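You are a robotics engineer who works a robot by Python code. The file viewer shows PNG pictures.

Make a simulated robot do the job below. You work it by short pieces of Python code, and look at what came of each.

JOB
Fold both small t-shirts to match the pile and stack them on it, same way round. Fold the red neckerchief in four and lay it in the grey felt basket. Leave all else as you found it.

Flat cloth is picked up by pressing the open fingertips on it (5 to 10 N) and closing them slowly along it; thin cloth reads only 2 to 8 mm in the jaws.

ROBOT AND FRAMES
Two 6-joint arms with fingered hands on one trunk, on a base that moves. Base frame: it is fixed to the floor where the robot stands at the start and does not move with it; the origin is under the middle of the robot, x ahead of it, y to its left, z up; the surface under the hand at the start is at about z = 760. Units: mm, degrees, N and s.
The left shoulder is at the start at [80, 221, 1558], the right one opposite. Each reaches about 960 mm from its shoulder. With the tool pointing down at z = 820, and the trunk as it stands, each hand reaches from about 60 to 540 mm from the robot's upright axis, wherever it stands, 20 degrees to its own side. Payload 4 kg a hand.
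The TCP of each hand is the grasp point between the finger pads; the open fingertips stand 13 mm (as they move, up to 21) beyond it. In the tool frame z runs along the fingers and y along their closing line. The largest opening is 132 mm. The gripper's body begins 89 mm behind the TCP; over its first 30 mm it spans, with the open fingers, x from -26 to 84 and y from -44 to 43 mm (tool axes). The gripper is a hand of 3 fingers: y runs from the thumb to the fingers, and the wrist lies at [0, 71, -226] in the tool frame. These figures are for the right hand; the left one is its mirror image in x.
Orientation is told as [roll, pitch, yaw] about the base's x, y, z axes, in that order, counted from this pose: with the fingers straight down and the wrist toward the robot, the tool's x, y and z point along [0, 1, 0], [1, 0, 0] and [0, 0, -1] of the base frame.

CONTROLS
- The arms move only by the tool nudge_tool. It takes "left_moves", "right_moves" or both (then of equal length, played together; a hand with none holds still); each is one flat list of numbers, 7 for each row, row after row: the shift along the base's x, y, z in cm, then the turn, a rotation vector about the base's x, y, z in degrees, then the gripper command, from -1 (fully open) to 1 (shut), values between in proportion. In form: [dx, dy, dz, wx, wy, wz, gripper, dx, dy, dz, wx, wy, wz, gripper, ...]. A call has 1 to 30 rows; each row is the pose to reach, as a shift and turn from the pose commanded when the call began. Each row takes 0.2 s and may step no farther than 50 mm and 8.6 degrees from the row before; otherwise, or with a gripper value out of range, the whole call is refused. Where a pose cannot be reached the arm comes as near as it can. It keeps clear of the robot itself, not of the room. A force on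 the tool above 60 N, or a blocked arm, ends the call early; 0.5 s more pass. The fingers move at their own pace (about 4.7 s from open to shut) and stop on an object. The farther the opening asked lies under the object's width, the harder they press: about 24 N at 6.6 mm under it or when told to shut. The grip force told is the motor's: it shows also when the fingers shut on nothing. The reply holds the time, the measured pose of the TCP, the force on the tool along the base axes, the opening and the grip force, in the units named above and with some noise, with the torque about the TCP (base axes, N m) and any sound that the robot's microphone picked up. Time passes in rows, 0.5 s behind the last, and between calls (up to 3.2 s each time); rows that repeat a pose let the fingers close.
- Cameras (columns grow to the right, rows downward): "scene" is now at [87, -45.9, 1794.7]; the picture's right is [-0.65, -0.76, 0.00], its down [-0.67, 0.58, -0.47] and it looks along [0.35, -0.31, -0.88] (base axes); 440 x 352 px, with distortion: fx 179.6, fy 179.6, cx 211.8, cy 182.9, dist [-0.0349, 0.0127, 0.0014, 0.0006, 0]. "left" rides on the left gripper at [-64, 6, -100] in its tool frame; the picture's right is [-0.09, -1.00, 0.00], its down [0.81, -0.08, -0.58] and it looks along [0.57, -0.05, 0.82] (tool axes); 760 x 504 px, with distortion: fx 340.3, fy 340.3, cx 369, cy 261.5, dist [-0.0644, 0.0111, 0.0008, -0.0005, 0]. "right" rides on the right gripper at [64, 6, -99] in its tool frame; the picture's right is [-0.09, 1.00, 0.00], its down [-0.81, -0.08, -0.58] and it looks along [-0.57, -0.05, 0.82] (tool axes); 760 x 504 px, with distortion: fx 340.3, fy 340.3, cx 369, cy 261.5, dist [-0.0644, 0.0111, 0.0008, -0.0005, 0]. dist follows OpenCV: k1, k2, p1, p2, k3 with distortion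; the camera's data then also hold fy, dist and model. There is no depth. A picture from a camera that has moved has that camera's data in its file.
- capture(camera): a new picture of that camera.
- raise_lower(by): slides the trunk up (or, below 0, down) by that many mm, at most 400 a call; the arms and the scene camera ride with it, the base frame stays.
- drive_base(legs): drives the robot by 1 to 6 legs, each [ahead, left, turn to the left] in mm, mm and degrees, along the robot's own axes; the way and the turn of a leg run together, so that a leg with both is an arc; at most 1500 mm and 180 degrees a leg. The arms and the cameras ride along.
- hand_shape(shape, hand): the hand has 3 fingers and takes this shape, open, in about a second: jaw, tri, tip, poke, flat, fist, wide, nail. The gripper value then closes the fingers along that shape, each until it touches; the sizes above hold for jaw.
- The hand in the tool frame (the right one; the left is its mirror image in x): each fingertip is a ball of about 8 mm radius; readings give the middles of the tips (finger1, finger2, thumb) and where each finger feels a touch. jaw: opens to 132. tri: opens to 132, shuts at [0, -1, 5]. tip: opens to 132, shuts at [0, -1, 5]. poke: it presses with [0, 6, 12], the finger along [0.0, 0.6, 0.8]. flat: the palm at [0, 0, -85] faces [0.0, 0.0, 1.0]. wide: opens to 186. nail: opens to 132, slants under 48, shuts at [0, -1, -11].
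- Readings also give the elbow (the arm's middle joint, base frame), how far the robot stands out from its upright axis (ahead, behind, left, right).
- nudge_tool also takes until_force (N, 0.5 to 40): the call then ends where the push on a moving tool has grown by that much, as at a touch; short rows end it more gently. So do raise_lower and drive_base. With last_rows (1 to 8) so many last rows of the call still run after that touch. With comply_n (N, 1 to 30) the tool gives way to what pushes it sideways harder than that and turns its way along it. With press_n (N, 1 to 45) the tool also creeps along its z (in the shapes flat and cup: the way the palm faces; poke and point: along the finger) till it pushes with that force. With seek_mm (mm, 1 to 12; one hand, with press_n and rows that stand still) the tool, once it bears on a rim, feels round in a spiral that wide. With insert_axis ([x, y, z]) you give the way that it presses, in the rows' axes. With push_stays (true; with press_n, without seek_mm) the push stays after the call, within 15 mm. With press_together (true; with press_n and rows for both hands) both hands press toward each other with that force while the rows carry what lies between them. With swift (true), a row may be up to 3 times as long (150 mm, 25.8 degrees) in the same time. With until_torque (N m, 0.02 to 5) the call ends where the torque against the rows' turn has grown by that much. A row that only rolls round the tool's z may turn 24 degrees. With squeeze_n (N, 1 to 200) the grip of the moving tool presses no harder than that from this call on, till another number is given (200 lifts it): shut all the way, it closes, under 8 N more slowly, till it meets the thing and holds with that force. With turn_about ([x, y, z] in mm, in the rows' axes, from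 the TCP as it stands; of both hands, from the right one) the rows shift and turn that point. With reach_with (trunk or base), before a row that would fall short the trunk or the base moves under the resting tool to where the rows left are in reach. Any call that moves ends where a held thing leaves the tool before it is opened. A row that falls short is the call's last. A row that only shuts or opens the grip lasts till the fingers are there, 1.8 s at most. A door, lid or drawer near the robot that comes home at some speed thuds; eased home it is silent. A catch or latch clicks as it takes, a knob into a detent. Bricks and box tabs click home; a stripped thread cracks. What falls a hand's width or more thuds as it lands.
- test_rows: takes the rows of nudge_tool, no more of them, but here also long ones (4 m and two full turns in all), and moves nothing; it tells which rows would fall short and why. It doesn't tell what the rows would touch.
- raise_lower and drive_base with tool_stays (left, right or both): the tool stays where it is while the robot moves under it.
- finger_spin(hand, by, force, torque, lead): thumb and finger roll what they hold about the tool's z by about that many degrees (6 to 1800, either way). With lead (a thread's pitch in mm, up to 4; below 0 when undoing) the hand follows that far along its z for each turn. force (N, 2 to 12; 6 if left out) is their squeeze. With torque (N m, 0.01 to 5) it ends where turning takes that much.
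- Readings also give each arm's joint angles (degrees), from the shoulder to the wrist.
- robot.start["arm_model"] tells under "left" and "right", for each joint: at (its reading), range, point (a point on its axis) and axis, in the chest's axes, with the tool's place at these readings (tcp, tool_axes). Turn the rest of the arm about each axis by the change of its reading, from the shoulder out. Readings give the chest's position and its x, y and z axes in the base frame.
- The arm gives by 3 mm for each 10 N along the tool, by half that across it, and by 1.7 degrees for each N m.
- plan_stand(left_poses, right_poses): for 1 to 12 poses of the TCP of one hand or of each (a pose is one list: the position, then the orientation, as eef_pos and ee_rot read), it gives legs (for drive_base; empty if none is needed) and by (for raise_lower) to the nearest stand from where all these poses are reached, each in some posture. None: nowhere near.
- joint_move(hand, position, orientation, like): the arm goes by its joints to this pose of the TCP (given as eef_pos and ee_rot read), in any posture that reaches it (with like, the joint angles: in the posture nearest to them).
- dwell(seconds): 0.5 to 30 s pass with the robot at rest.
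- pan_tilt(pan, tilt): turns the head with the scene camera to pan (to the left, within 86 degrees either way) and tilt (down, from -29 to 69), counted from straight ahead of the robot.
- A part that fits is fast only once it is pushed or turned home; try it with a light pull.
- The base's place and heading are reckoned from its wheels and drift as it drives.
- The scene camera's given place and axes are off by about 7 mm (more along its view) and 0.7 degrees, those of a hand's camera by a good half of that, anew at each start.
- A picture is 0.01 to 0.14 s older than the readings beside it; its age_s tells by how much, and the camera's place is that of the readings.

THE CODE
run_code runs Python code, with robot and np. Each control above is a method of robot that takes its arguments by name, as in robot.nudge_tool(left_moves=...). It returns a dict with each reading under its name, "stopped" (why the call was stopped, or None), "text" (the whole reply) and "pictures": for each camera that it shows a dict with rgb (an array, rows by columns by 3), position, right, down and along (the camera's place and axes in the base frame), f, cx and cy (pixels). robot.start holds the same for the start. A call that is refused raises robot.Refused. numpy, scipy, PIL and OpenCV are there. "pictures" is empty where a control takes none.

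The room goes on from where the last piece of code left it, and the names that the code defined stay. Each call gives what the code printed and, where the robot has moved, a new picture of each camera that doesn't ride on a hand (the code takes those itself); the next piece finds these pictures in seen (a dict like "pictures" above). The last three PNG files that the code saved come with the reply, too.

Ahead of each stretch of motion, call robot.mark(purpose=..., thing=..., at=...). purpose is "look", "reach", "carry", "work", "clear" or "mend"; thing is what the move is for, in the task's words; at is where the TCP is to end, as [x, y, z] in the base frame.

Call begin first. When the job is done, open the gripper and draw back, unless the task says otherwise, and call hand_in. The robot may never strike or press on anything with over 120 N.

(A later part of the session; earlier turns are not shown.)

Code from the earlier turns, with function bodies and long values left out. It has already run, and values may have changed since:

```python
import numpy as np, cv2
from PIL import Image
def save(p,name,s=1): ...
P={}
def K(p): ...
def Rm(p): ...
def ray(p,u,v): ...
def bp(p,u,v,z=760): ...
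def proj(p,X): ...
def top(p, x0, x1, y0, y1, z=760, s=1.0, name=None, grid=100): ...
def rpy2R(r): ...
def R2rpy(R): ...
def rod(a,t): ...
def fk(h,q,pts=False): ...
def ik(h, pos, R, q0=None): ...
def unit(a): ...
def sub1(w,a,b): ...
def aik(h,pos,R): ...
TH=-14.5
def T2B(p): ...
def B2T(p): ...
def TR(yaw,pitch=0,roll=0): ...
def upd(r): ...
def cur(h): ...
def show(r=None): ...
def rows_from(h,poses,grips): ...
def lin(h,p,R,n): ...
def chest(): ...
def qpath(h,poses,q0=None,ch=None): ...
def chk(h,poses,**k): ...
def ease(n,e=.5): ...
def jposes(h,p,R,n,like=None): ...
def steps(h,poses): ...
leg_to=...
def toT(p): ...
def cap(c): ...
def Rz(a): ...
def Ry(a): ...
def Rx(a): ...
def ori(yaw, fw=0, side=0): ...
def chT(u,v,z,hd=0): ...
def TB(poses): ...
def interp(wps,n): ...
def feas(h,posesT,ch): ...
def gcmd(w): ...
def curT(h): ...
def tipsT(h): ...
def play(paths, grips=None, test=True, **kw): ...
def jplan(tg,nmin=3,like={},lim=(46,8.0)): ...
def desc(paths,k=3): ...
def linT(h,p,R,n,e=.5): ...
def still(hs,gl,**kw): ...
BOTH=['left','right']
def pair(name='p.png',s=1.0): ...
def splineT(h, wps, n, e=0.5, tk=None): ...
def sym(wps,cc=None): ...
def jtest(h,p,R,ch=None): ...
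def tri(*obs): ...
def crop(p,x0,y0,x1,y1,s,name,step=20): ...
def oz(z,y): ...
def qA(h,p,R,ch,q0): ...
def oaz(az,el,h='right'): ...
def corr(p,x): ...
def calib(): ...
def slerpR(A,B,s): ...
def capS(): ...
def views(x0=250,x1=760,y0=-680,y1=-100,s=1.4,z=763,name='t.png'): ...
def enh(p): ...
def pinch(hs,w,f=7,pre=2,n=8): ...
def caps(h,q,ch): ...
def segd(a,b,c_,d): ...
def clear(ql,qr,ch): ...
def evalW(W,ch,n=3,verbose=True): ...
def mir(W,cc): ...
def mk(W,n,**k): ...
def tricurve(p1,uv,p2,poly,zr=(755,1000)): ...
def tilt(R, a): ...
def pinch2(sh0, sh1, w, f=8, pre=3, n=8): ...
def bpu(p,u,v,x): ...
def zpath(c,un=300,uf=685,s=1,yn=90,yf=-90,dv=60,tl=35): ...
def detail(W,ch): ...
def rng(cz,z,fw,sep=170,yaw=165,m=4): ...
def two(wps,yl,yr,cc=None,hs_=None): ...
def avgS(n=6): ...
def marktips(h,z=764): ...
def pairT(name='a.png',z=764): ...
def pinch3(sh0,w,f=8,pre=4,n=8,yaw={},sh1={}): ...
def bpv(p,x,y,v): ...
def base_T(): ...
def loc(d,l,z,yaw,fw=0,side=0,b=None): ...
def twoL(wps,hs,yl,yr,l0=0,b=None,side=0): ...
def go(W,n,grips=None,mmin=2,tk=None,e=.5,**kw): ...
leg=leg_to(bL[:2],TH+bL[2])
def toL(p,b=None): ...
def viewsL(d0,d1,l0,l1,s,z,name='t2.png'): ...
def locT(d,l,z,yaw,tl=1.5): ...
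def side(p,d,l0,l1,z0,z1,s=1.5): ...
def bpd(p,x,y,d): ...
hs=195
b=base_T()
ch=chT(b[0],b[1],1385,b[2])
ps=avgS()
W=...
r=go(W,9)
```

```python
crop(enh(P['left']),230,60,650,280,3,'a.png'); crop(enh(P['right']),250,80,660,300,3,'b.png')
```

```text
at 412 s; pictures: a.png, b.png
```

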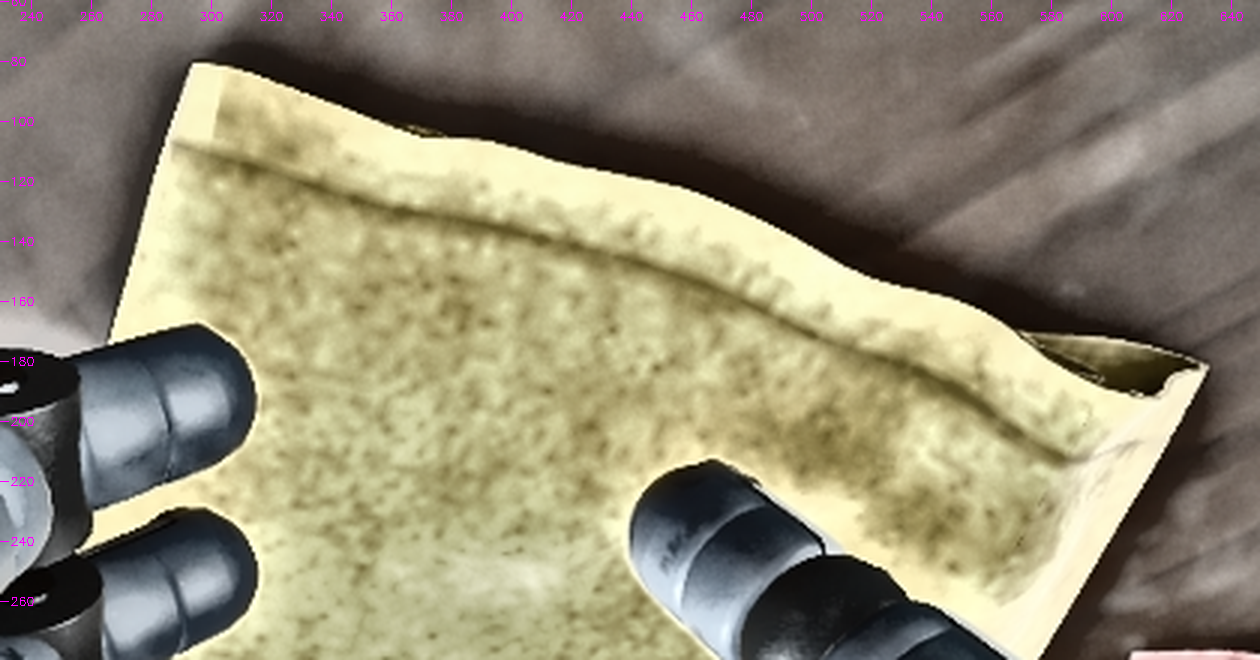

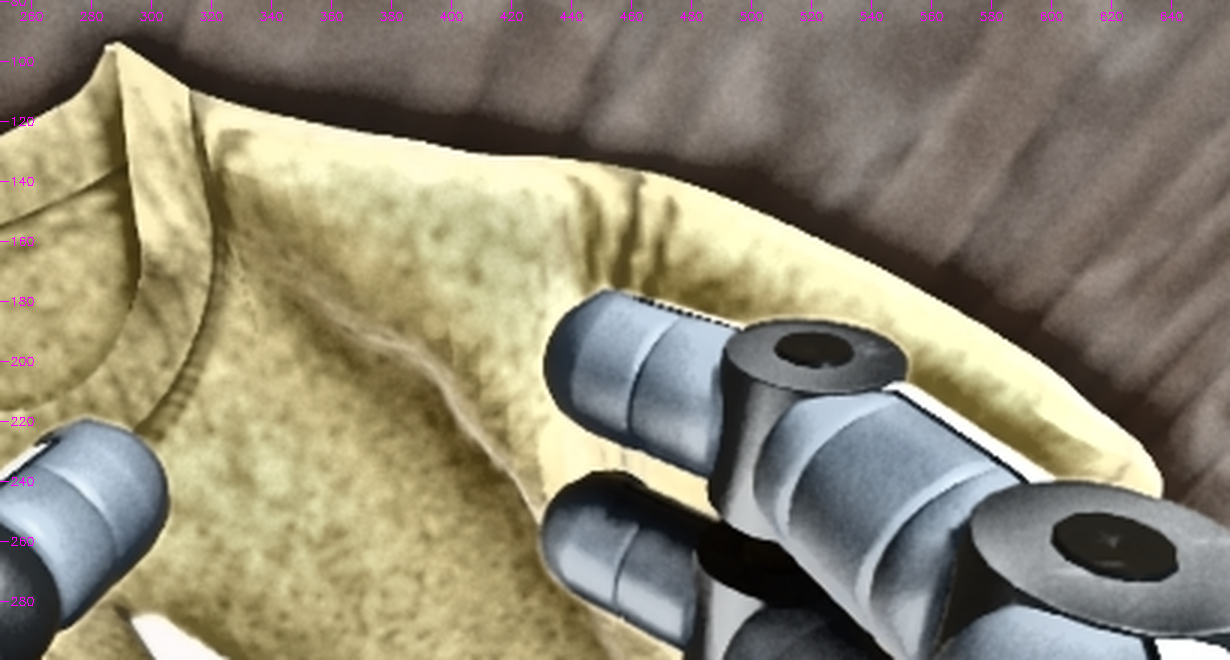

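```python
W={'left':[locT(712,180,785,-175)],'right':[locT(707,-182,786,171)]}
print([qA(h,W[h][-1][0]-[0,0,20],W[h][-1][1],chest(),None)[1] for h in W])
r=go(W,5); pairT(z=765)
```

```text
[np.float64(6.484157585158215), np.float64(12.549978237567018)]
left min margin 6 max step 3 end q [  -4.   32.    0.   51.   -8.  -46. -166.]
right min margin 11 max step 3 end q [  -5.   32.    0.   52.  -12.  -47. -161.]
  rows 5 steps [16.6  0.9]
t 413.2 stopped None chestT [  74. -731. 1385.] base [-116.3, -727.9, 27.4]
  left T [ 479.6 -124.3  784.9] rpy [ 1.00e-01 -1.30e+00 -1.33e+02] F [0.1 0.2 0.4] w 43.6 gf 0.1 q [  -4   31    0   53   -8  -46 -167]
  right T [ 717.3 -396.3  785.8] rpy [ 1.000e-01 -1.400e+00 -1.471e+02] F [ 0.5 -0.4  0. ] w 42.6 gf 0.1 q [  -6   31    0   54  -12  -48 -161]
at 413 s; pictures: scene, a.png
```

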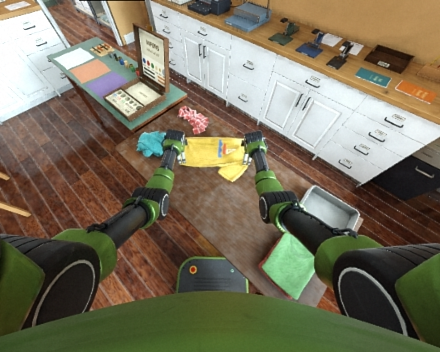

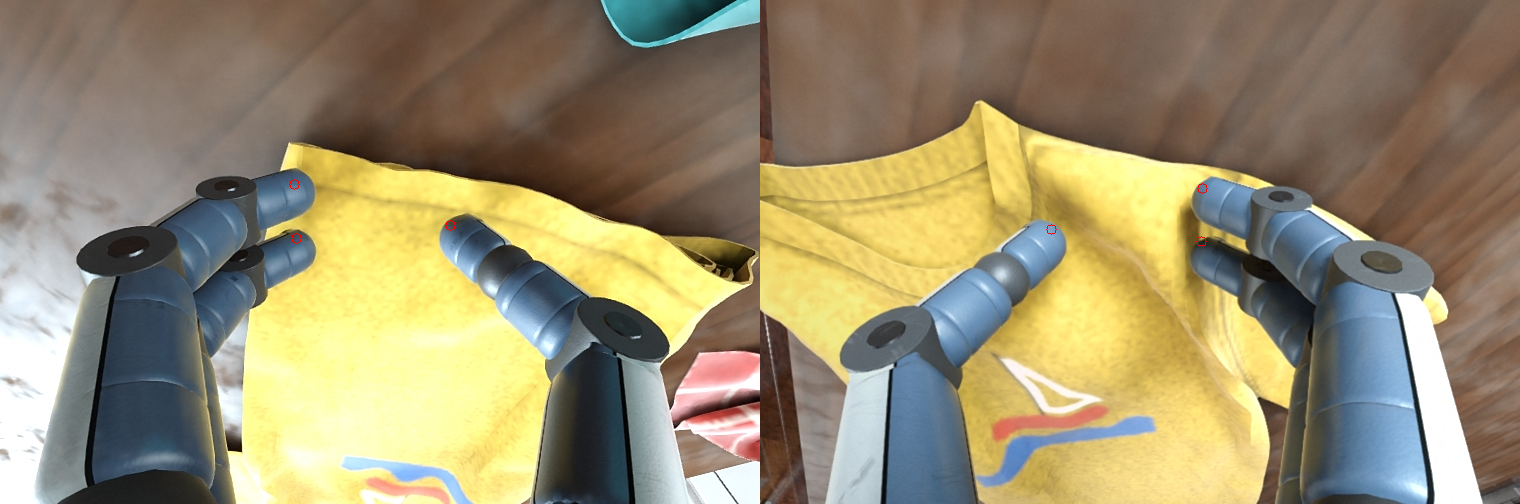

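```python
pinch3({'left':[0,0,0],'right':[0,0,0]},44,f=8,pre=4)
pair('a.png')
```

```text
t 418.8 stopped None chestT [  72. -733. 1386.] base [-116.3, -727.9, 27.4]
  left T [ 479.5 -124.6  772.5] rpy [ 1.00e-01 -1.20e+00 -1.33e+02] F [ 0.5 -0.4  7.1] w 10.2 gf 23.9 q [  -4   32    0   49   -9  -43 -166]
  right T [ 717.3 -395.8  772.7] rpy [   0.    -1.2 -147.1] F [-1.4 -0.4  8.7] w 10.6 gf 24.0 q [  -6   32    0   49  -13  -44 -160]
left [[-12.0, 8.0, 3.0], [12.1, 6.9, 1.6], [-0.7, -6.1, -0.1]]
right [[11.3, 8.4, 1.8], [-12.0, 8.5, 1.1], [0.1, -6.2, -0.1]]
at 419 s; pictures: scene, a.png
```

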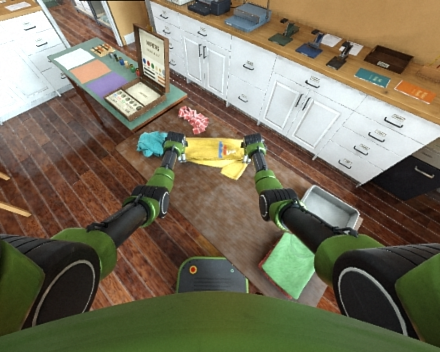

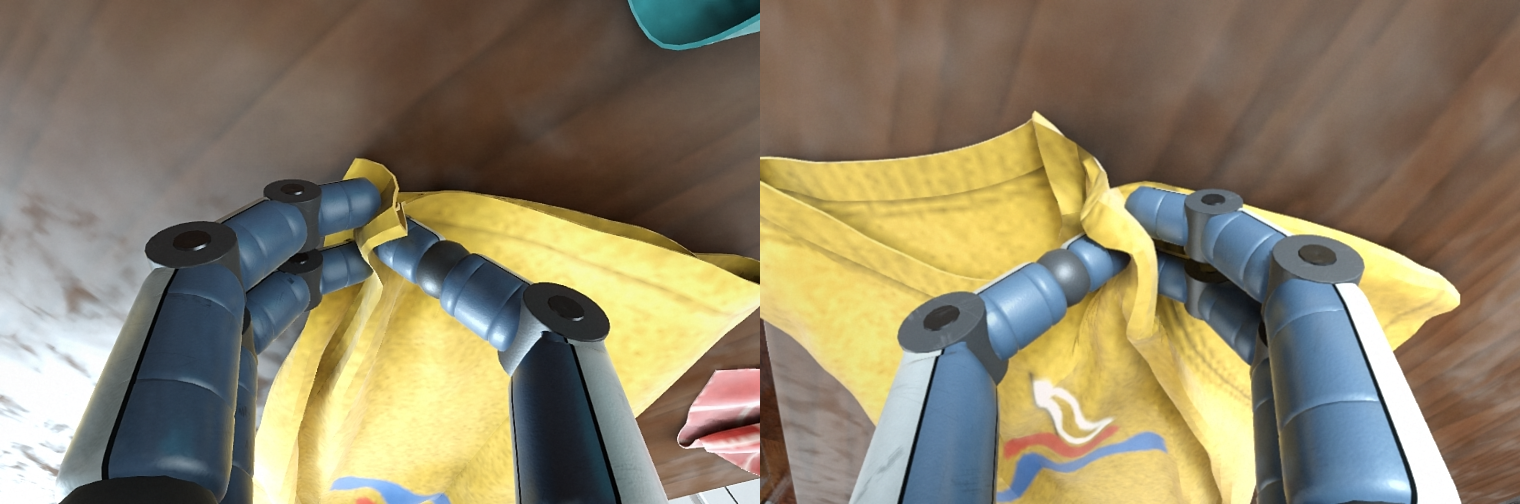

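```python
hs=185
b=base_T(); ch=chT(b[0],b[1],1535,b[2])
W=twoL([(570,1045,22),(392,1145,57)],[183,hs],[-170,-168],[168,166],l0=0)
print(evalW(W,ch))
robot.mark(purpose='work',thing='yellow t-shirt (lift it by the crease to fold one side back)',at=T2B(W['right'][-1][0]).tolist())
r=upd(robot.raise_lower(by=150)); show(r)
r=go(W,16)
pair('a.png'); ps=avgS(); crop(ps,130,140,300,280,6,'s.png')
```

```text
({'left': 11, 'right': 11}, 188)
t 421.0 stopped None chestT [  74. -731. 1535.] base [-116.3, -727.9, 27.4]
  left T [ 479.2 -125.1  918.1] rpy [ 1.00e-01 -1.30e+00 -1.33e+02] F [-0.1  0.2 -0.7] w 9.9 gf 23.5 q [  -4   32    0   49   -9  -43 -166]
  right T [ 716.6 -397.2  917.5] rpy [ 1.000e-01 -1.500e+00 -1.471e+02] F [ 0.1 -0.2 -0.8] w 9.9 gf 24.1 q [  -6   32    0   49  -13  -44 -160]
left min margin 7 max step 16 end q [ -31.  -46.    0.  136. -100.  -39.  -72.]
right min margin 11 max step 15 end q [-32. -45.   0. 136. -99. -41. -72.]
  rows 16 steps [30.6  4.7]
t 425.8 stopped None chestT [  70. -735. 1535.] base [-116.3, -727.9, 27.4]
  left T [ 237.6 -334.7 1145.5] rpy [  17.3   55.  -117.3] F [ 0.2 -1.4 -2.5] w 7.9 gf 24.2 q [ -30  -46    0  136 -100  -38  -72]
  right T [ 484.8 -609.6 1145.4] rpy [ -20.5   54.7 -162.6] F [ 1.6 -3.4 -1.7] w 9.9 gf 23.9 q [-32 -45   0 136 -99 -41 -72]
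at 427 s; pictures: scene, a.png, s.png
```

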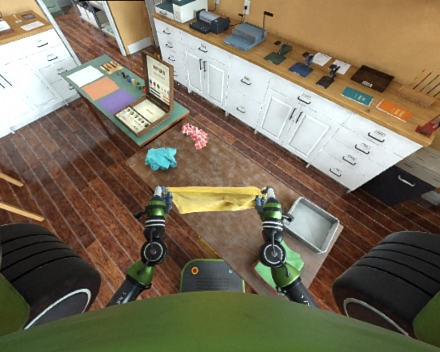

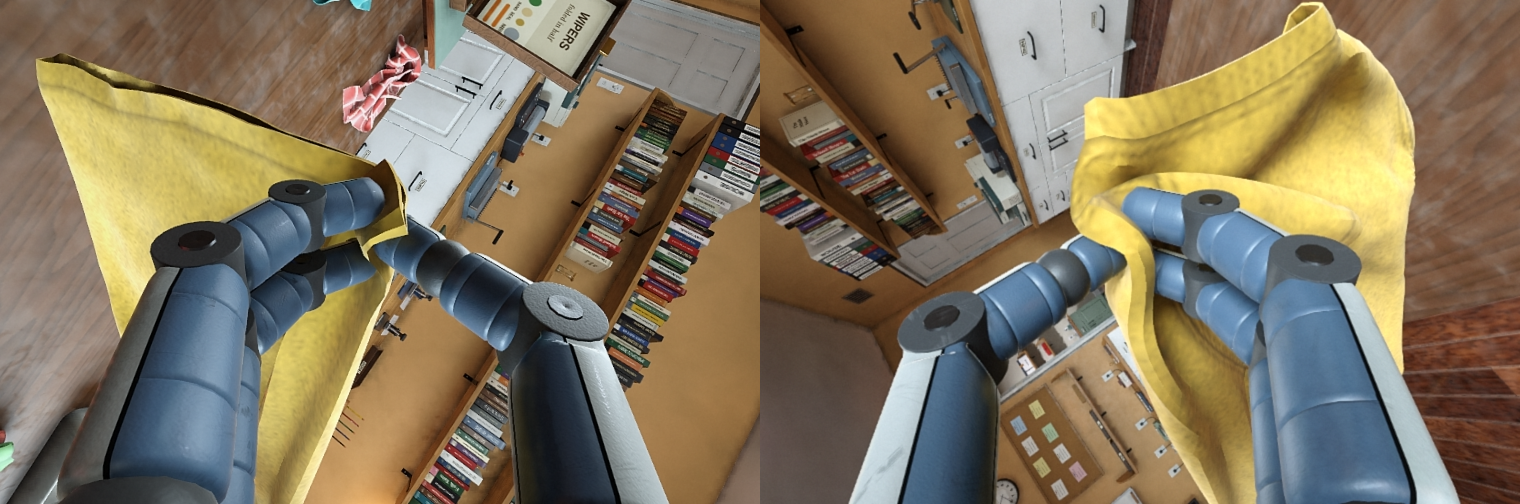

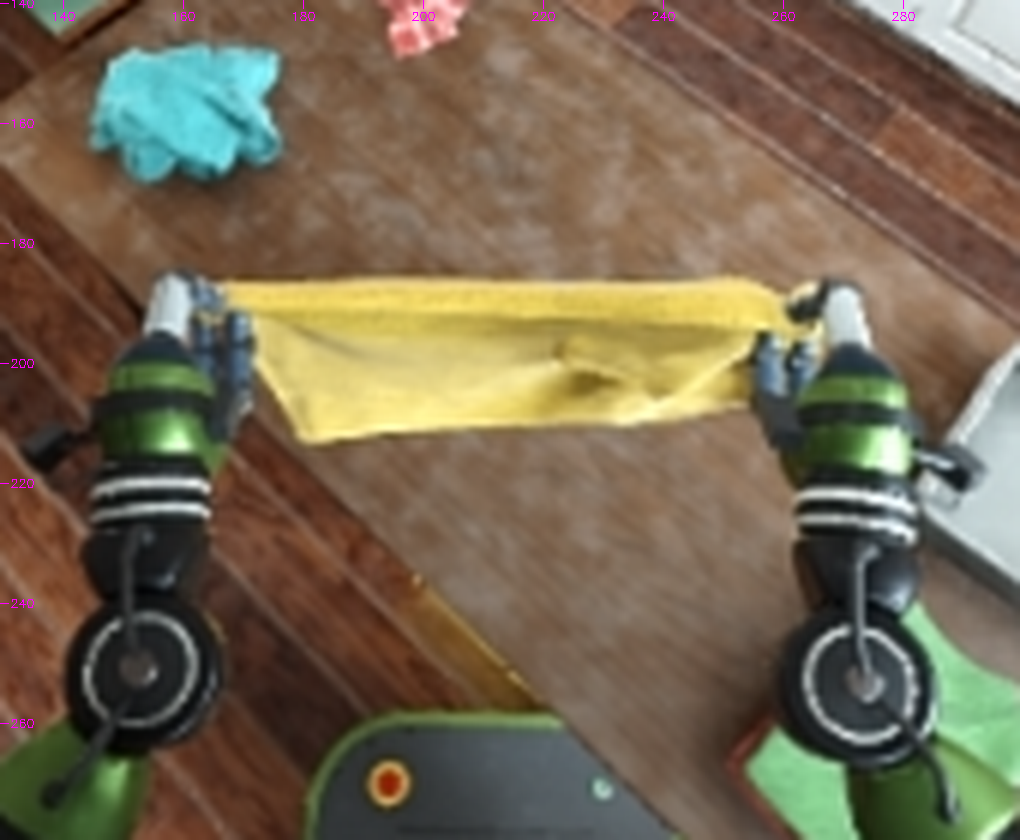

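```python
pl,pr,psL=toL(P['left']),toL(P['right']),toL(ps)
print('hem corner',tri((pl,38,62),(psL,180.5,213)))
print('far collar pt',tri((pr,555,4),(psL,262,203)))
crop(enh(P['left']),230,130,450,420,4,'a.png')
Image.fromarray(side(psL,400,-280,280,760,1180,2)).save('b.png')
```

```text
hem corner (array([387.3, 174.9, 898.6]), [2.1, 2.1])
far collar pt (array([ 412.6, -224.4,  992.1]), [7.2, 7.2])
at 427 s; pictures: a.png, b.png
```

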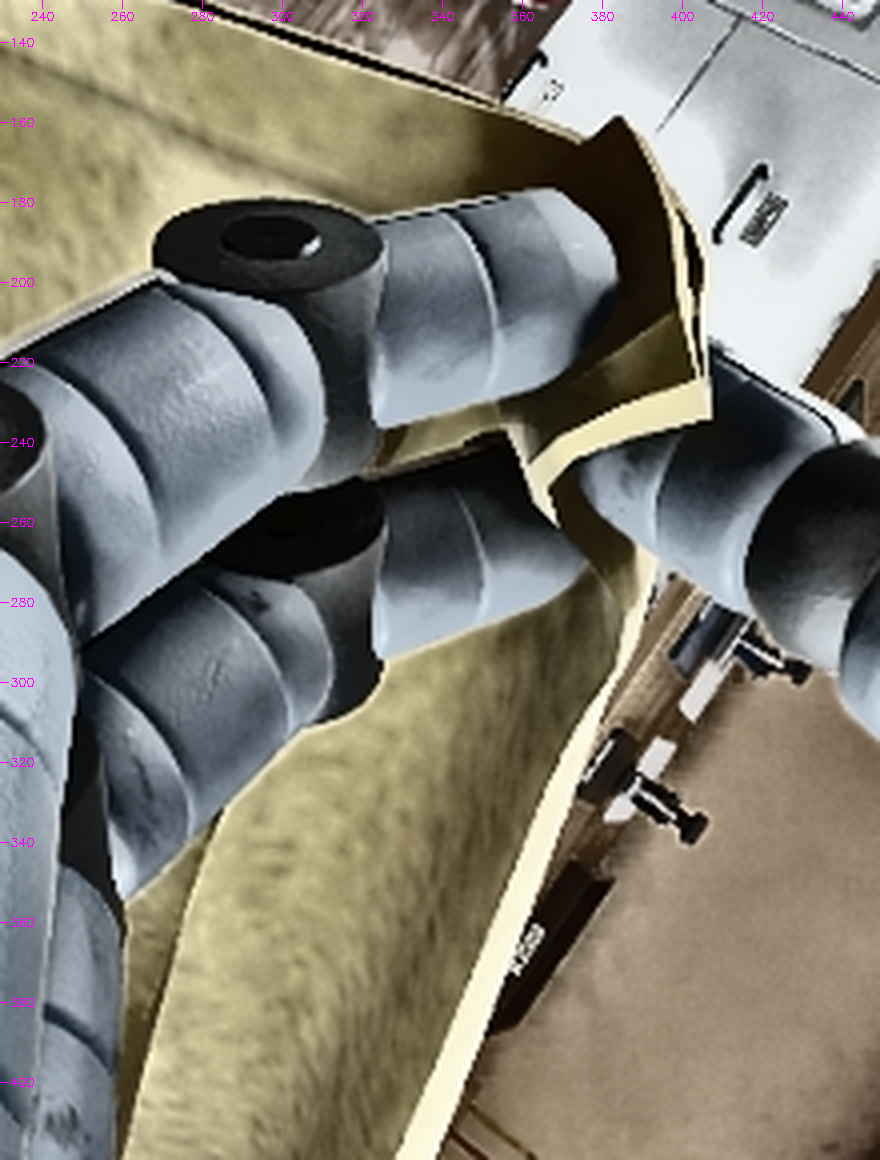

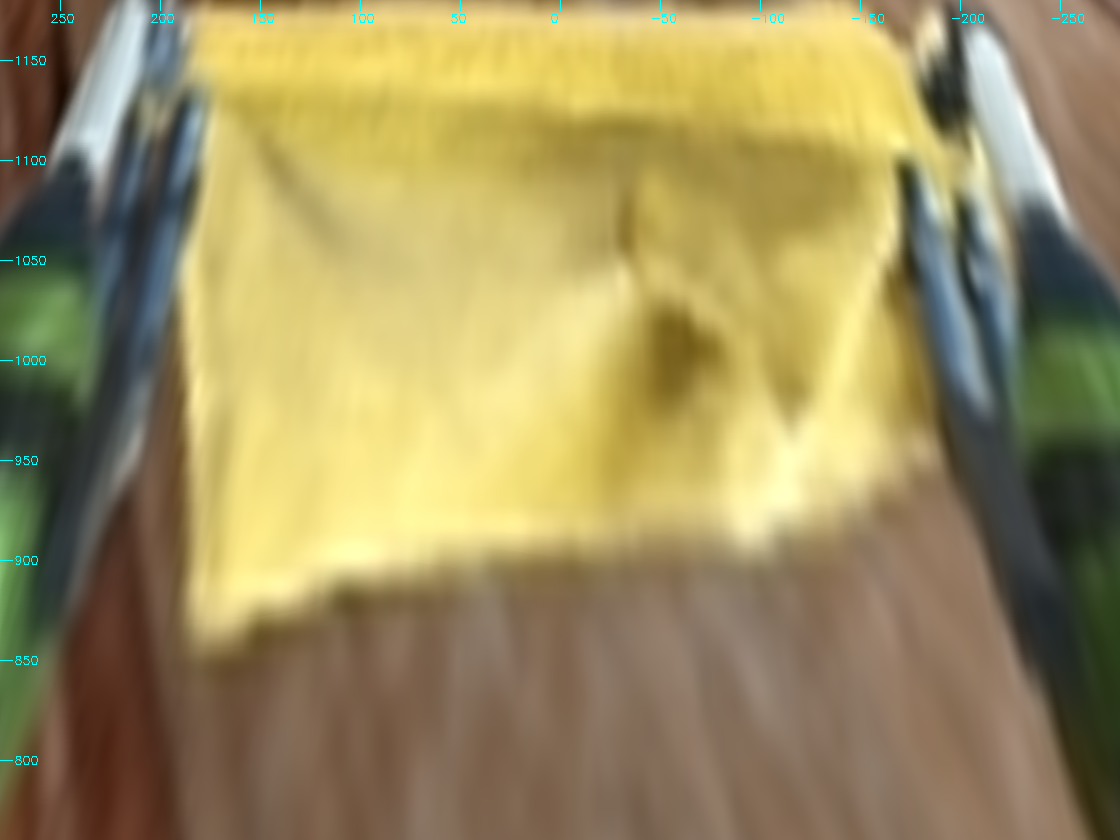

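```python
W=twoL([(465,1098,50),(555,1025,42),(662,915,35)],hs,[-169,-171,-173],[166,168,170])
robot.mark(purpose='work',thing='yellow t-shirt (lay the other side flap on the table)',at=T2B(W['right'][-1][0]).tolist())
r=go(W,16)
pair('a.png'); ps=avgS(); top(toL(ps),430,820,-300,300,z=765,s=1.8,name='b.png',grid=50)
```

```text
left min margin 12 max step 7 end q [  -6.    5.    0.   73.  -71.  -11. -103.]
right min margin 12 max step 6 end q [ -7.   6.   0.  72. -73. -14. -97.]
  rows 16 steps [27.8  2. ]
t 431.2 stopped None chestT [  73. -732. 1535.] base [-116.3, -727.9, 27.4]
  left T [ 439.9 -153.   914.1] rpy [   5.1   34.8 -129.5] F [ 0.6 -1.6 -1.8] w 7.9 gf 24.3 q [  -6    5    0   74  -70  -11 -103]
  right T [ 687.  -428.7  914.5] rpy [  -7.1   34.4 -150.6] F [ 0.1 -3.3 -0.5] w 9.9 gf 23.8 q [ -7   5   0  74 -73 -14 -98]
at 431 s; pictures: scene, a.png, b.png
```

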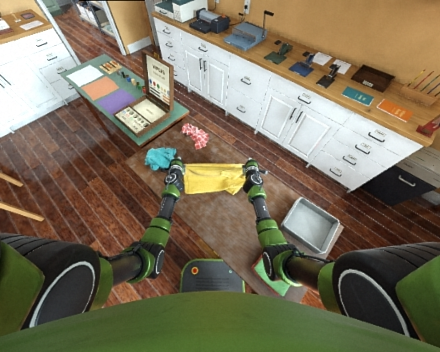

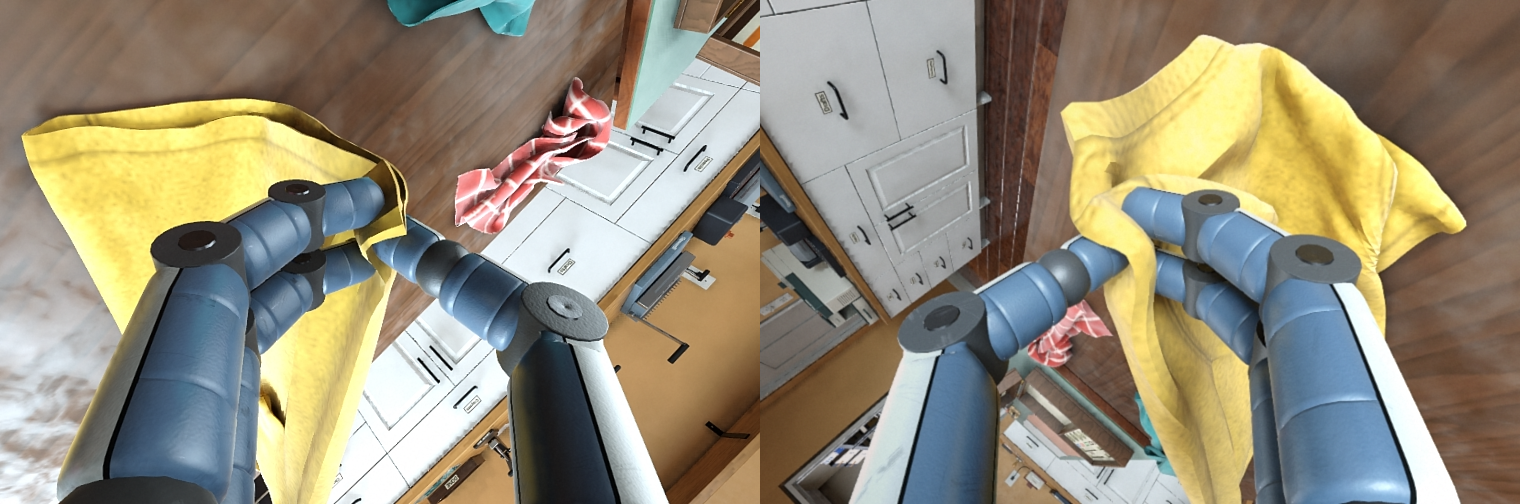

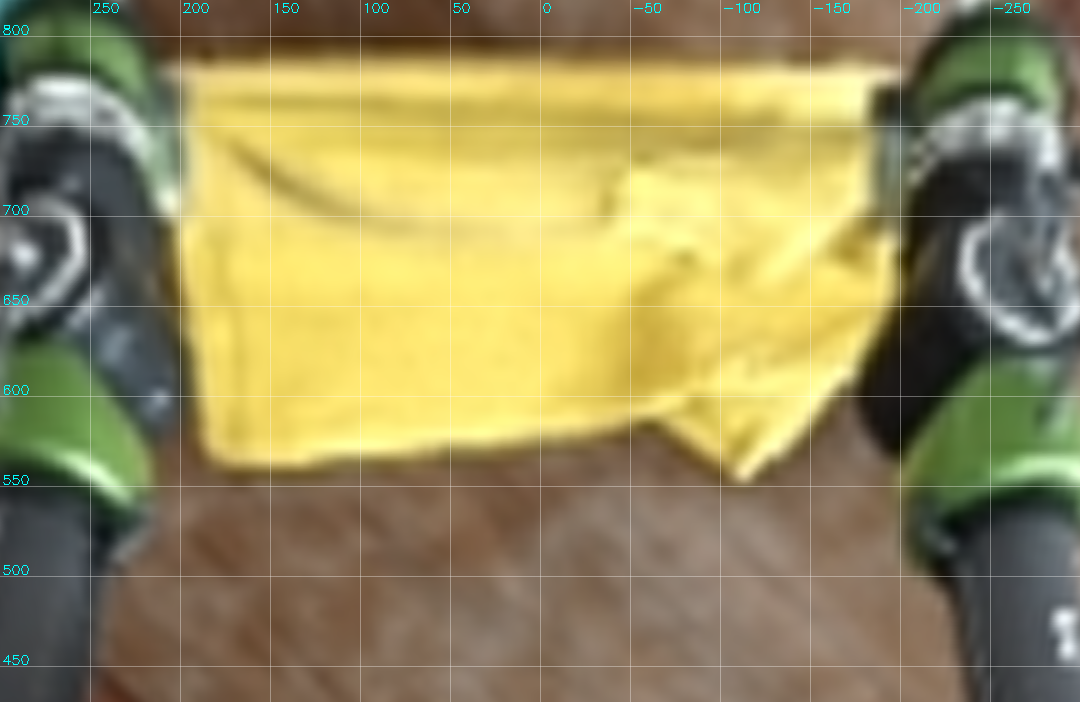

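```python
W=twoL([(638,879,38),(594,843,44),(552,813,47),(524,789,47)],hs,-174,170)
robot.mark(purpose='work',thing='yellow t-shirt (lay the middle panel over both flaps)',at=T2B(W['right'][-1][0]).tolist())
r=go(W,12)
pair('a.png'); ps=avgS(); top(toL(ps),400,800,-300,300,z=772,s=1.8,name='b.png',grid=50)
```

```text
left min margin 5 max step 18 end q [ -10.   -3.    0.   48. -159.  -43.  -10.]
right min margin 11 max step 15 end q [ -12.   -2.    0.   48. -153.  -44.  -11.]
  rows 12 steps [19.3  2. ]
t 434.3 stopped None chestT [  72. -733. 1535.] base [-116.3, -727.9, 27.4]
  left T [ 335.7 -246.3  789.6] rpy [   6.3   46.6 -129.2] F [ 0.4 -1.5 -2. ] w 7.9 gf 24.1 q [ -10   -4    0   49 -158  -43  -11]
  right T [ 582.8 -521.8  789.9] rpy [ -10.1   46.  -152.2] F [ 0.8 -2.9 -0.4] w 9.6 gf 24.2 q [ -12   -3    0   49 -153  -44  -12]
at 434 s; pictures: scene, a.png, b.png
```

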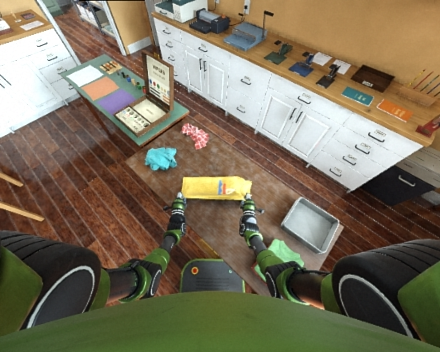

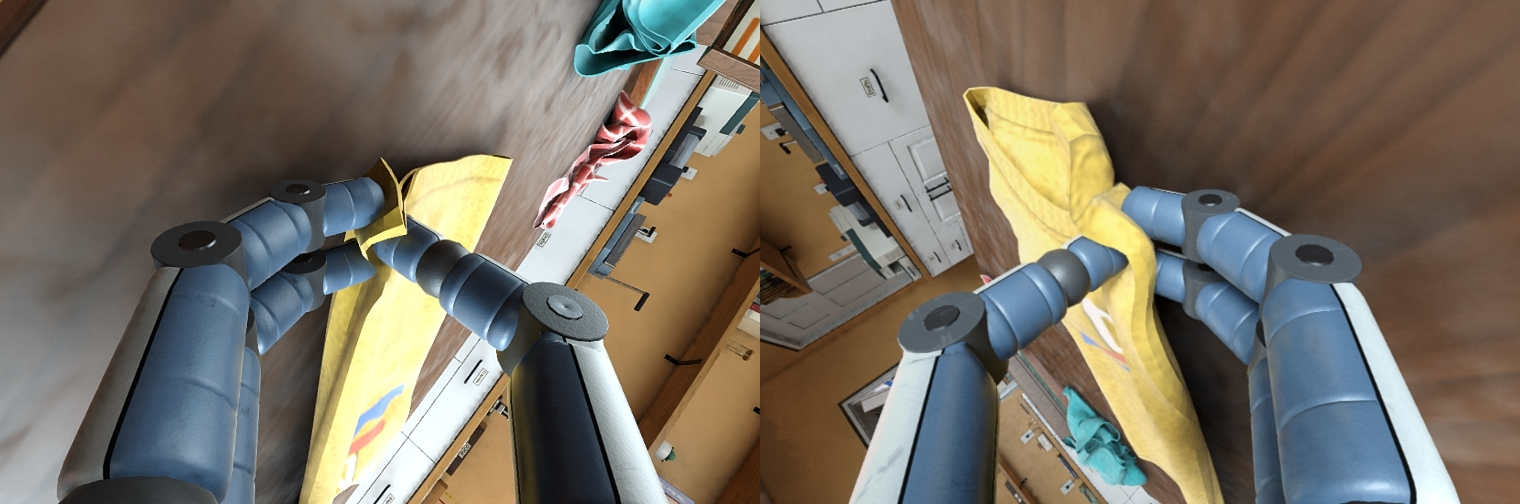

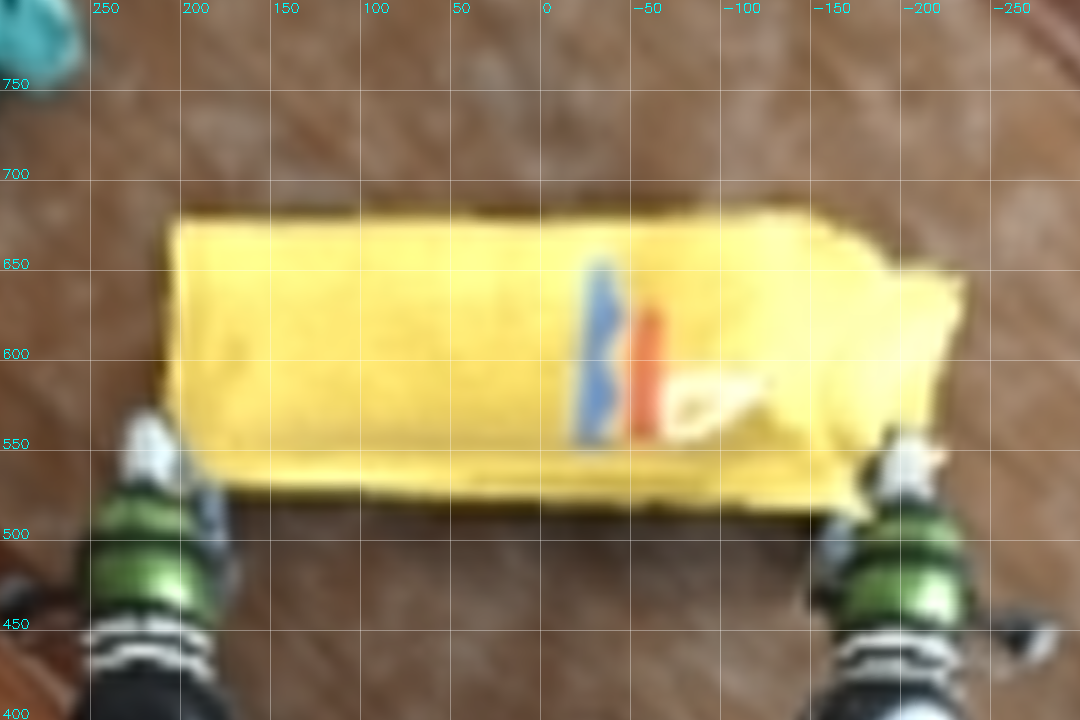

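```python
robot.mark(purpose='clear',thing='yellow t-shirt (let go of the folded strip)',at=T2B(loc(476,-hs,840,0)[0]).tolist())
W=twoL([(521,793,47)]*3+[(506,806,46),(476,838,42)],hs,-174,170)
r=play({h:TB(W[h]) for h in W},{h:[gcmd(18),gcmd(27),gcmd(34),gcmd(40),gcmd(44)] for h in BOTH}); show(r)
pair('a.png'); ps=avgS(); top(toL(ps),400,800,-300,300,z=772,s=1.8,name='b.png',grid=50)
```

```text
t 437.3 stopped None chestT [  71. -734. 1535.] base [-116.3, -727.9, 27.4]
  left T [ 299.8 -279.   838.4] rpy [   5.3   42.  -130.3] F [-0.1 -1.6 -1.9] w 42.9 gf 0.0 q [ -12  -18    0   77 -144  -28  -27]
  right T [ 546.5 -554.4  837.8] rpy [  -9.1   41.2 -151.7] F [ 1.  -3.7 -0.9] w 42.9 gf 0.0 q [ -15  -18    0   77 -134  -30  -32]
at 437 s; pictures: scene, a.png, b.png
```

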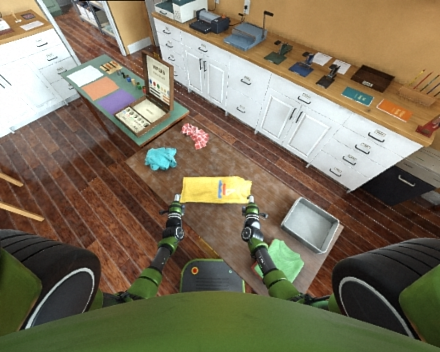

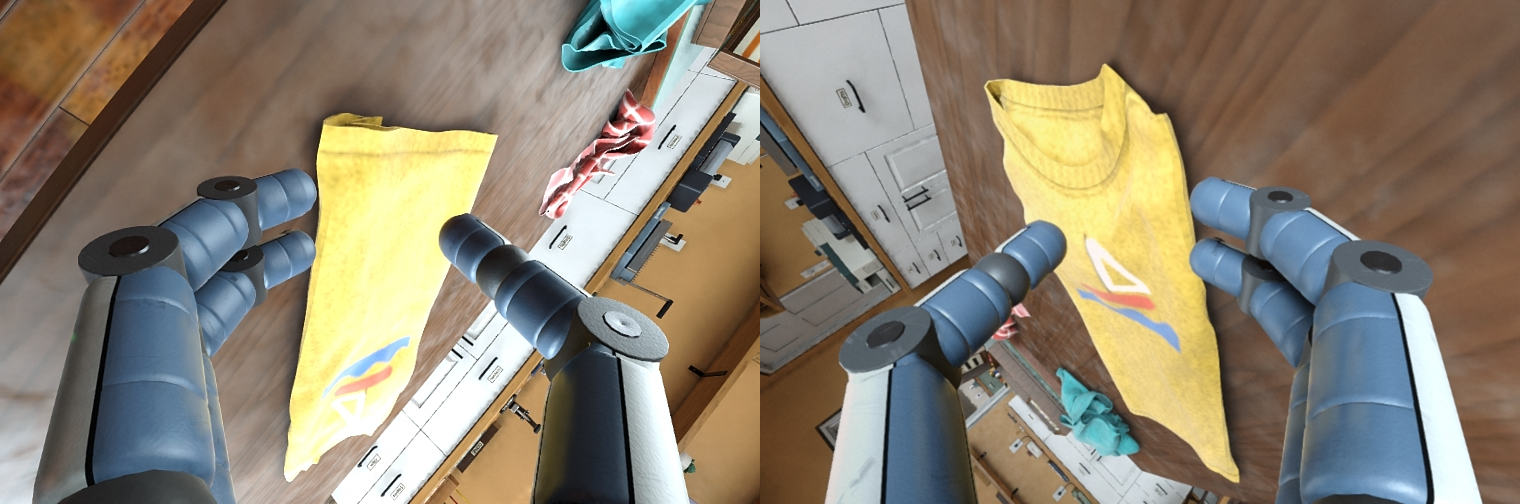

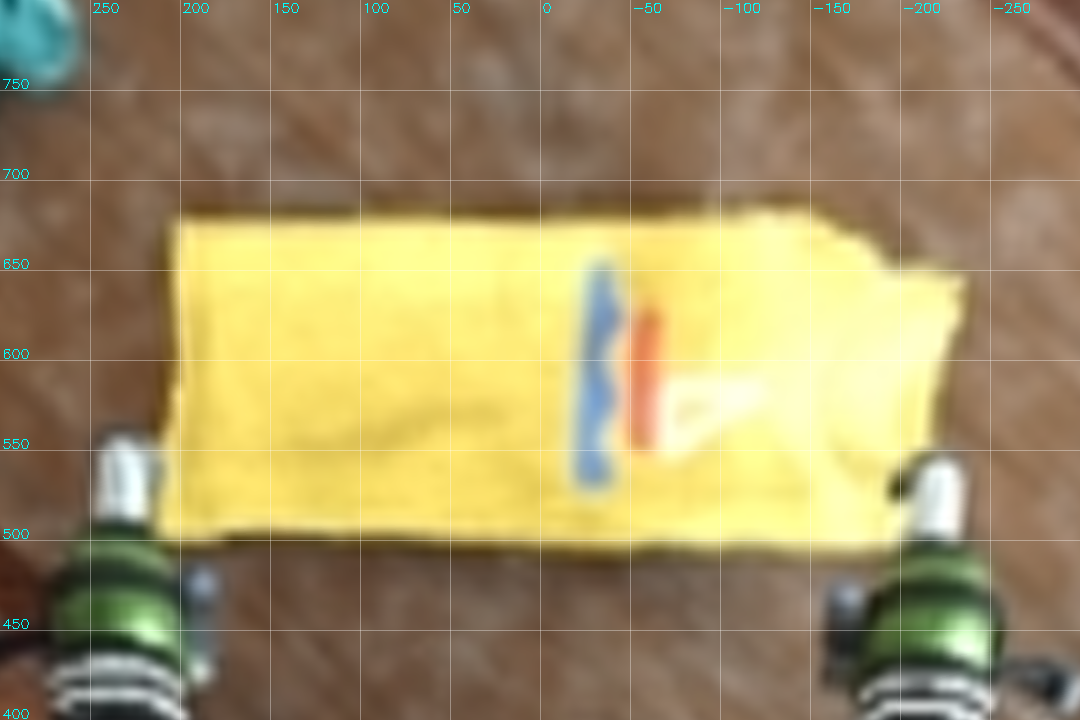

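```python
Cs=loc(589,-8,760,0)[0]; ax=base_T()[2]-90; print(Cs,ax)
def strip_pose(h,a,half,z,yawr,fw,sd,C=None,ax_=None,tl=0):
    C=Cs if C is None else C; ax_=ax if ax_ is None else ax_
    s=1 if h=='left' else -1
    p,R=loc(a,s*half,z,-s*yawr,fw,-s*sd,b=(C[0],C[1],ax_))
    return (p,tilt(R,tl) if tl else R)
for bM in [(80,-60,-40),(80,-80,-42),(80,-100,-35)]:
  for cz in [1450,1500]:
    ch=chT(bM[0],bM[1],cz,bM[2])
    print(bM,cz,[(half,sd,yw,evalW({h:[strip_pose(h,0,half,775,yw,0,sd),strip_pose(h,0,half,1010,yw,15,sd)] for h in BOTH},ch)) for half,sd,yw in [(68,6,180),(68,10,180),(68,14,180)]])
```

```text
[ 513.39819555 -346.4349791   760.        ] -48.1
(80, -60, -40) 1450 [(68, 6, 180, ({'left': -7, 'right': 30}, 30)), (68, 10, 180, ({'left': -50, 'right': 28}, 57)), (68, 14, 180, ({'left': -50, 'right': 27}, 84))]
(80, -60, -40) 1500 [(68, 6, 180, ({'left': -50, 'right': 36}, 31)), (68, 10, 180, ({'left': -50, 'right': 34}, 59)), (68, 14, 180, ({'left': -50, 'right': 33}, 86))]
(80, -80, -42) 1450 [(68, 6, 180, ({'left': -50, 'right': 31}, 31)), (68, 10, 180, ({'left': -50, 'right': 29}, 58)), (68, 14, 180, ({'left': -50, 'right': 28}, 85))]
(80, -80, -42) 1500 [(68, 6, 180, ({'left': -50, 'right': 37}, 32)), (68, 10, 180, ({'left': -50, 'right': 35}, 60)), (68, 14, 180, ({'left': -50, 'right': 34}, 87))]
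(80, -100, -35) 1450 [(68, 6, 180, ({'left': -50, 'right': 26}, 32)), (68, 10, 180, ({'left': -50, 'right': 25}, 59)), (68, 14, 180, ({'left': -50, 'right': 23}, 86))]
(80, -100, -35) 1500 [(68, 6, 180, ({'left': -50, 'right': 32}, 34)), (68, 10, 180, ({'left': -50, 'right': 31}, 61)), (68, 14, 180, ({'left': -50, 'right': 30}, 88))]
at 437 s; pictures: none, as the robot has not moved
```

```python
bM=(80,-70,-42); ch=chT(bM[0],bM[1],1490,bM[2])
def SP(a,half,z,fw=0,sd=6,tl=0,yl=168,yr=174): return {'left':strip_pose('left',a,half,z,yl,fw,sd,tl=tl),'right':strip_pose('right',a,half,z,yr,fw,sd,tl=tl)}
def seq(*Ps): return {h:[P_[h] for P_ in Ps] for h in Ps[0]}
print(evalW(seq(SP(0,68,765,tl=3),SP(0,74,900,5),SP(0,78,1020,18)),ch))
# the same pre-grasp in the robot's own axes, for use before the drive
def rebase(pose,b0,b1):
    p,R=pose; q=Rz(b0[2]).T@(p-[b0[0],b0[1],0]); return (np.array([b1[0],b1[1],0])+Rz(b1[2])@q, Rz(b1[2]-b0[2])@R)
pre=SP(-15,80,905,3)
W={h:[rebase(pre[h],bM,base_T())] for h in BOTH}
print(evalW({h:[curT(h)]+W[h] for h in W},chest()))
robot.mark(purpose='reach',thing='yellow t-shirt (both edges at the middle of the strip)',at=T2B(SP(0,68,778)['right'][0]).tolist())
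r=go(W,8)
leg=leg_to(bM[:2],TH+bM[2]); print(leg)
r=upd(robot.drive_base(legs=[leg])); show(r); print(base_T())
r=upd(robot.raise_lower(by=-45)); show(r)
pair('a.png'); ps=avgS(); save(ps,'s.png',2.5)
```

```text
({'left': 10, 'right': 34}, 23)
({'left': 8, 'right': 29}, 40)
left min margin 8 max step 46 end q [  -6.   -5.    0.   96.   -4.  -49. -164.]
right min margin 44 max step 22 end q [ -35.    2.    0.   88.  -30.  -59. -123.]
  rows 8 steps [31.4  6.2]
Traceback (most recent call last):
  File "code154", line 12, in <module>
    r=go(W,8)
  File "code124", line 13, in go
    if min(x[1] for x in o)<mmin or max(x[2] for x in o)>35: raise RuntimeError('margin '+h)
                                                             ^^^^^^^^^^^^^^^^^^^^^^^^^^^^^^^
RuntimeError: margin left
at 437 s; pictures: none, as the robot has not moved
```

```python
paths=jplan({h:W[h][0] for h in W},nmin=9)
for h in paths: chk(h,paths[h]); print([B2T(p).round() for p,R in paths[h]][::2])
r=play(paths); show(r)
leg=leg_to(bM[:2],TH+bM[2]); print(leg)
r=upd(robot.drive_base(legs=[leg])); show(r); print(base_T())
r=upd(robot.raise_lower(by=-45)); show(r)
pair('a.png'); ps=avgS(); save(ps,'s.png',2.5)
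```

```text
left min margin 8 max step 14 end q [  -6.   -5.    0.   96.   -4.  -49. -164.]
[array([ 298., -262.,  848.]), array([ 287., -224.,  866.]), array([ 271., -201.,  872.]), array([ 269., -210.,  870.]), array([ 290., -239.,  876.]), array([ 320., -267.,  895.])]
right min margin 35 max step 11 end q [ -35.    2.    0.   88.  -30.  -59. -123.]
[array([ 555., -547.,  847.]), array([ 574., -527.,  869.]), array([ 577., -504.,  883.]), array([ 552., -475.,  887.]), array([ 502., -442.,  890.]), array([ 446., -415.,  899.])]
t 441.0 stopped None chestT [  71. -733. 1535.] base [-116.3, -727.9, 27.4]
  left T [ 331.5 -276.   905.1] rpy [   6.6    1.5 -131.8] F [-0.3  0.7 -0.8] w 43.2 gf 0.2 q [  -6   -6    0   97   -4  -50 -164]
  right T [ 426.3 -405.3  905.4] rpy [  -6.2    2.4 -150.5] F [ 0.4 -1.4 -0.1] w 42.9 gf 0.1 q [ -35    2    0   89  -30  -59 -122]
[10.694900137200593, 727.084462367786, -83.9]
t 445.0 stopped None chestT [  87.  -61. 1535.] base [63.3, -78.4, -56.3]
  left T [ 568.9 -269.3  904.8] rpy [  6.6   1.5 144.7] F [-0.2 -0.3 -0.2] w 43.2 gf 0.1 q [  -6   -6    0   97   -4  -50 -164]
  right T [ 450.6 -377.6  905. ] rpy [ -6.1   2.4 126. ] F [-0.7  0.  -0.3] w 42.9 gf 0.1 q [ -35    1    0   89  -30  -59 -122]
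(np.float64(80.91353795380242), np.float64(-60.05372074899751), -41.8)
t 446.3 stopped None chestT [  84.  -63. 1490.] base [62.8, -78.7, -56.2]
  left T [ 567.5 -270.   859.6] rpy [  6.6   1.5 144.8] F [ 0.1 -0.4  0.2] w 43.2 gf 0.0 q [  -6   -6    0   97   -4  -50 -164]
  right T [ 449.7 -378.4  859.9] rpy [ -6.2   2.4 126.1] F [-1.1 -0.1  0.3] w 42.9 gf 0.1 q [ -35    1    0   89  -31  -59 -122]
at 446 s; pictures: scene, a.png, s.png
```

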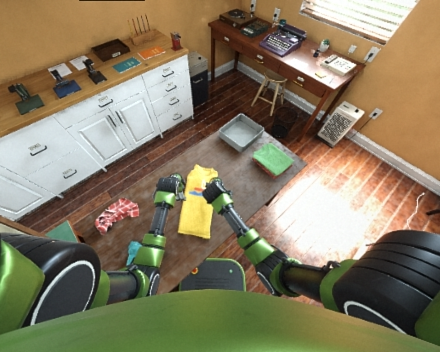

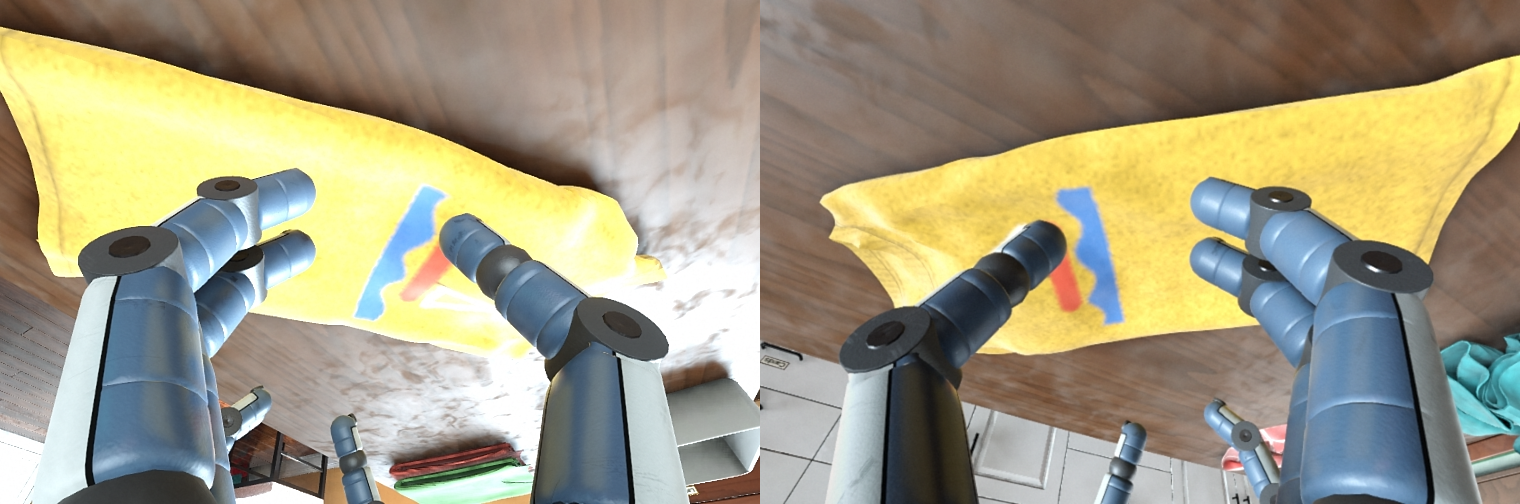

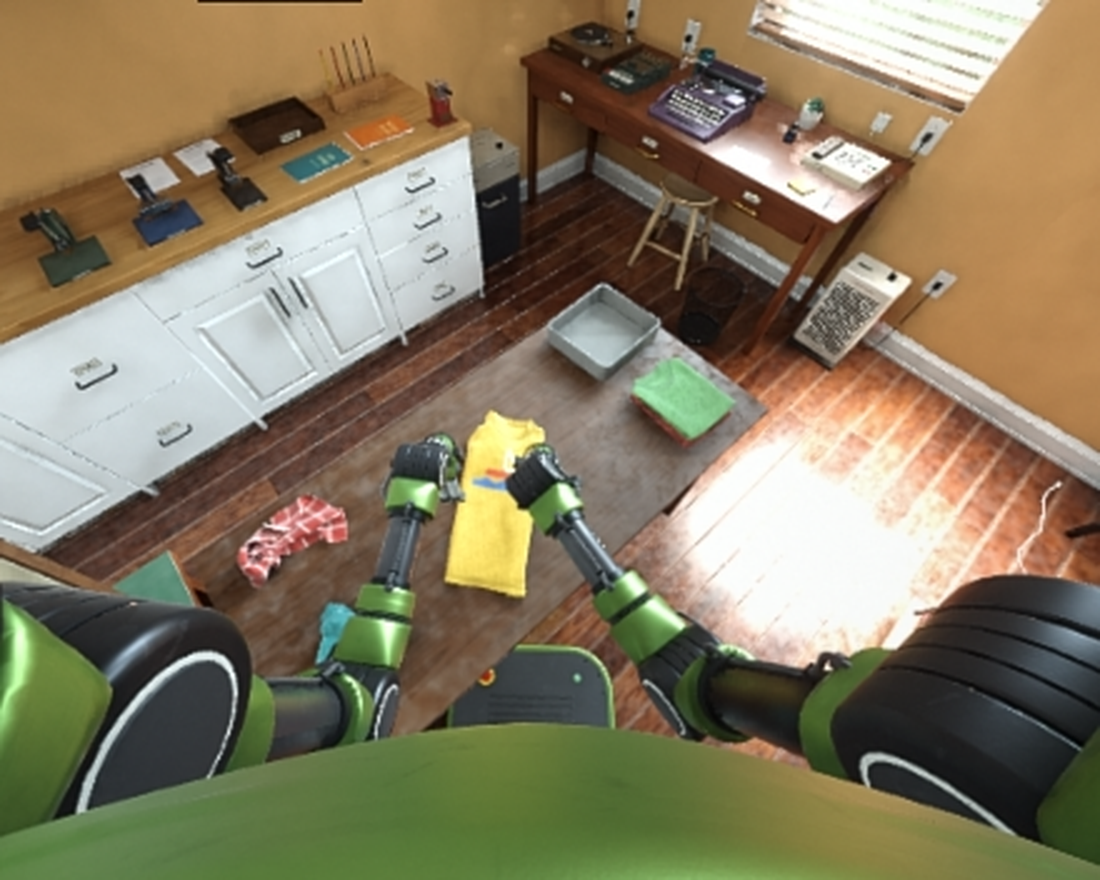

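```python
bS=(Cs[0],Cs[1],ax)
ims=[top(toL(p,bS),-260,260,-150,150,z=774,s=1.7,grid=50) for p in [P['left'],ps,P['right']]]
Image.fromarray(np.hstack(ims)).save('b.png')
pl,pr=toL(P['left'],bS),toL(P['right'],bS)
print('blue L end',tri((pl,422,186),(pr,345,323)),'blue R end',tri((pl,356,316),(pr,328,188)))
```

```text
blue L end (array([ 26.8,  75.8, 771. ]), [7.4, 7.4]) blue R end (array([ 14.7, -48.6, 771.9]), [1.0, 1.0])
at 446 s; pictures: b.png
```

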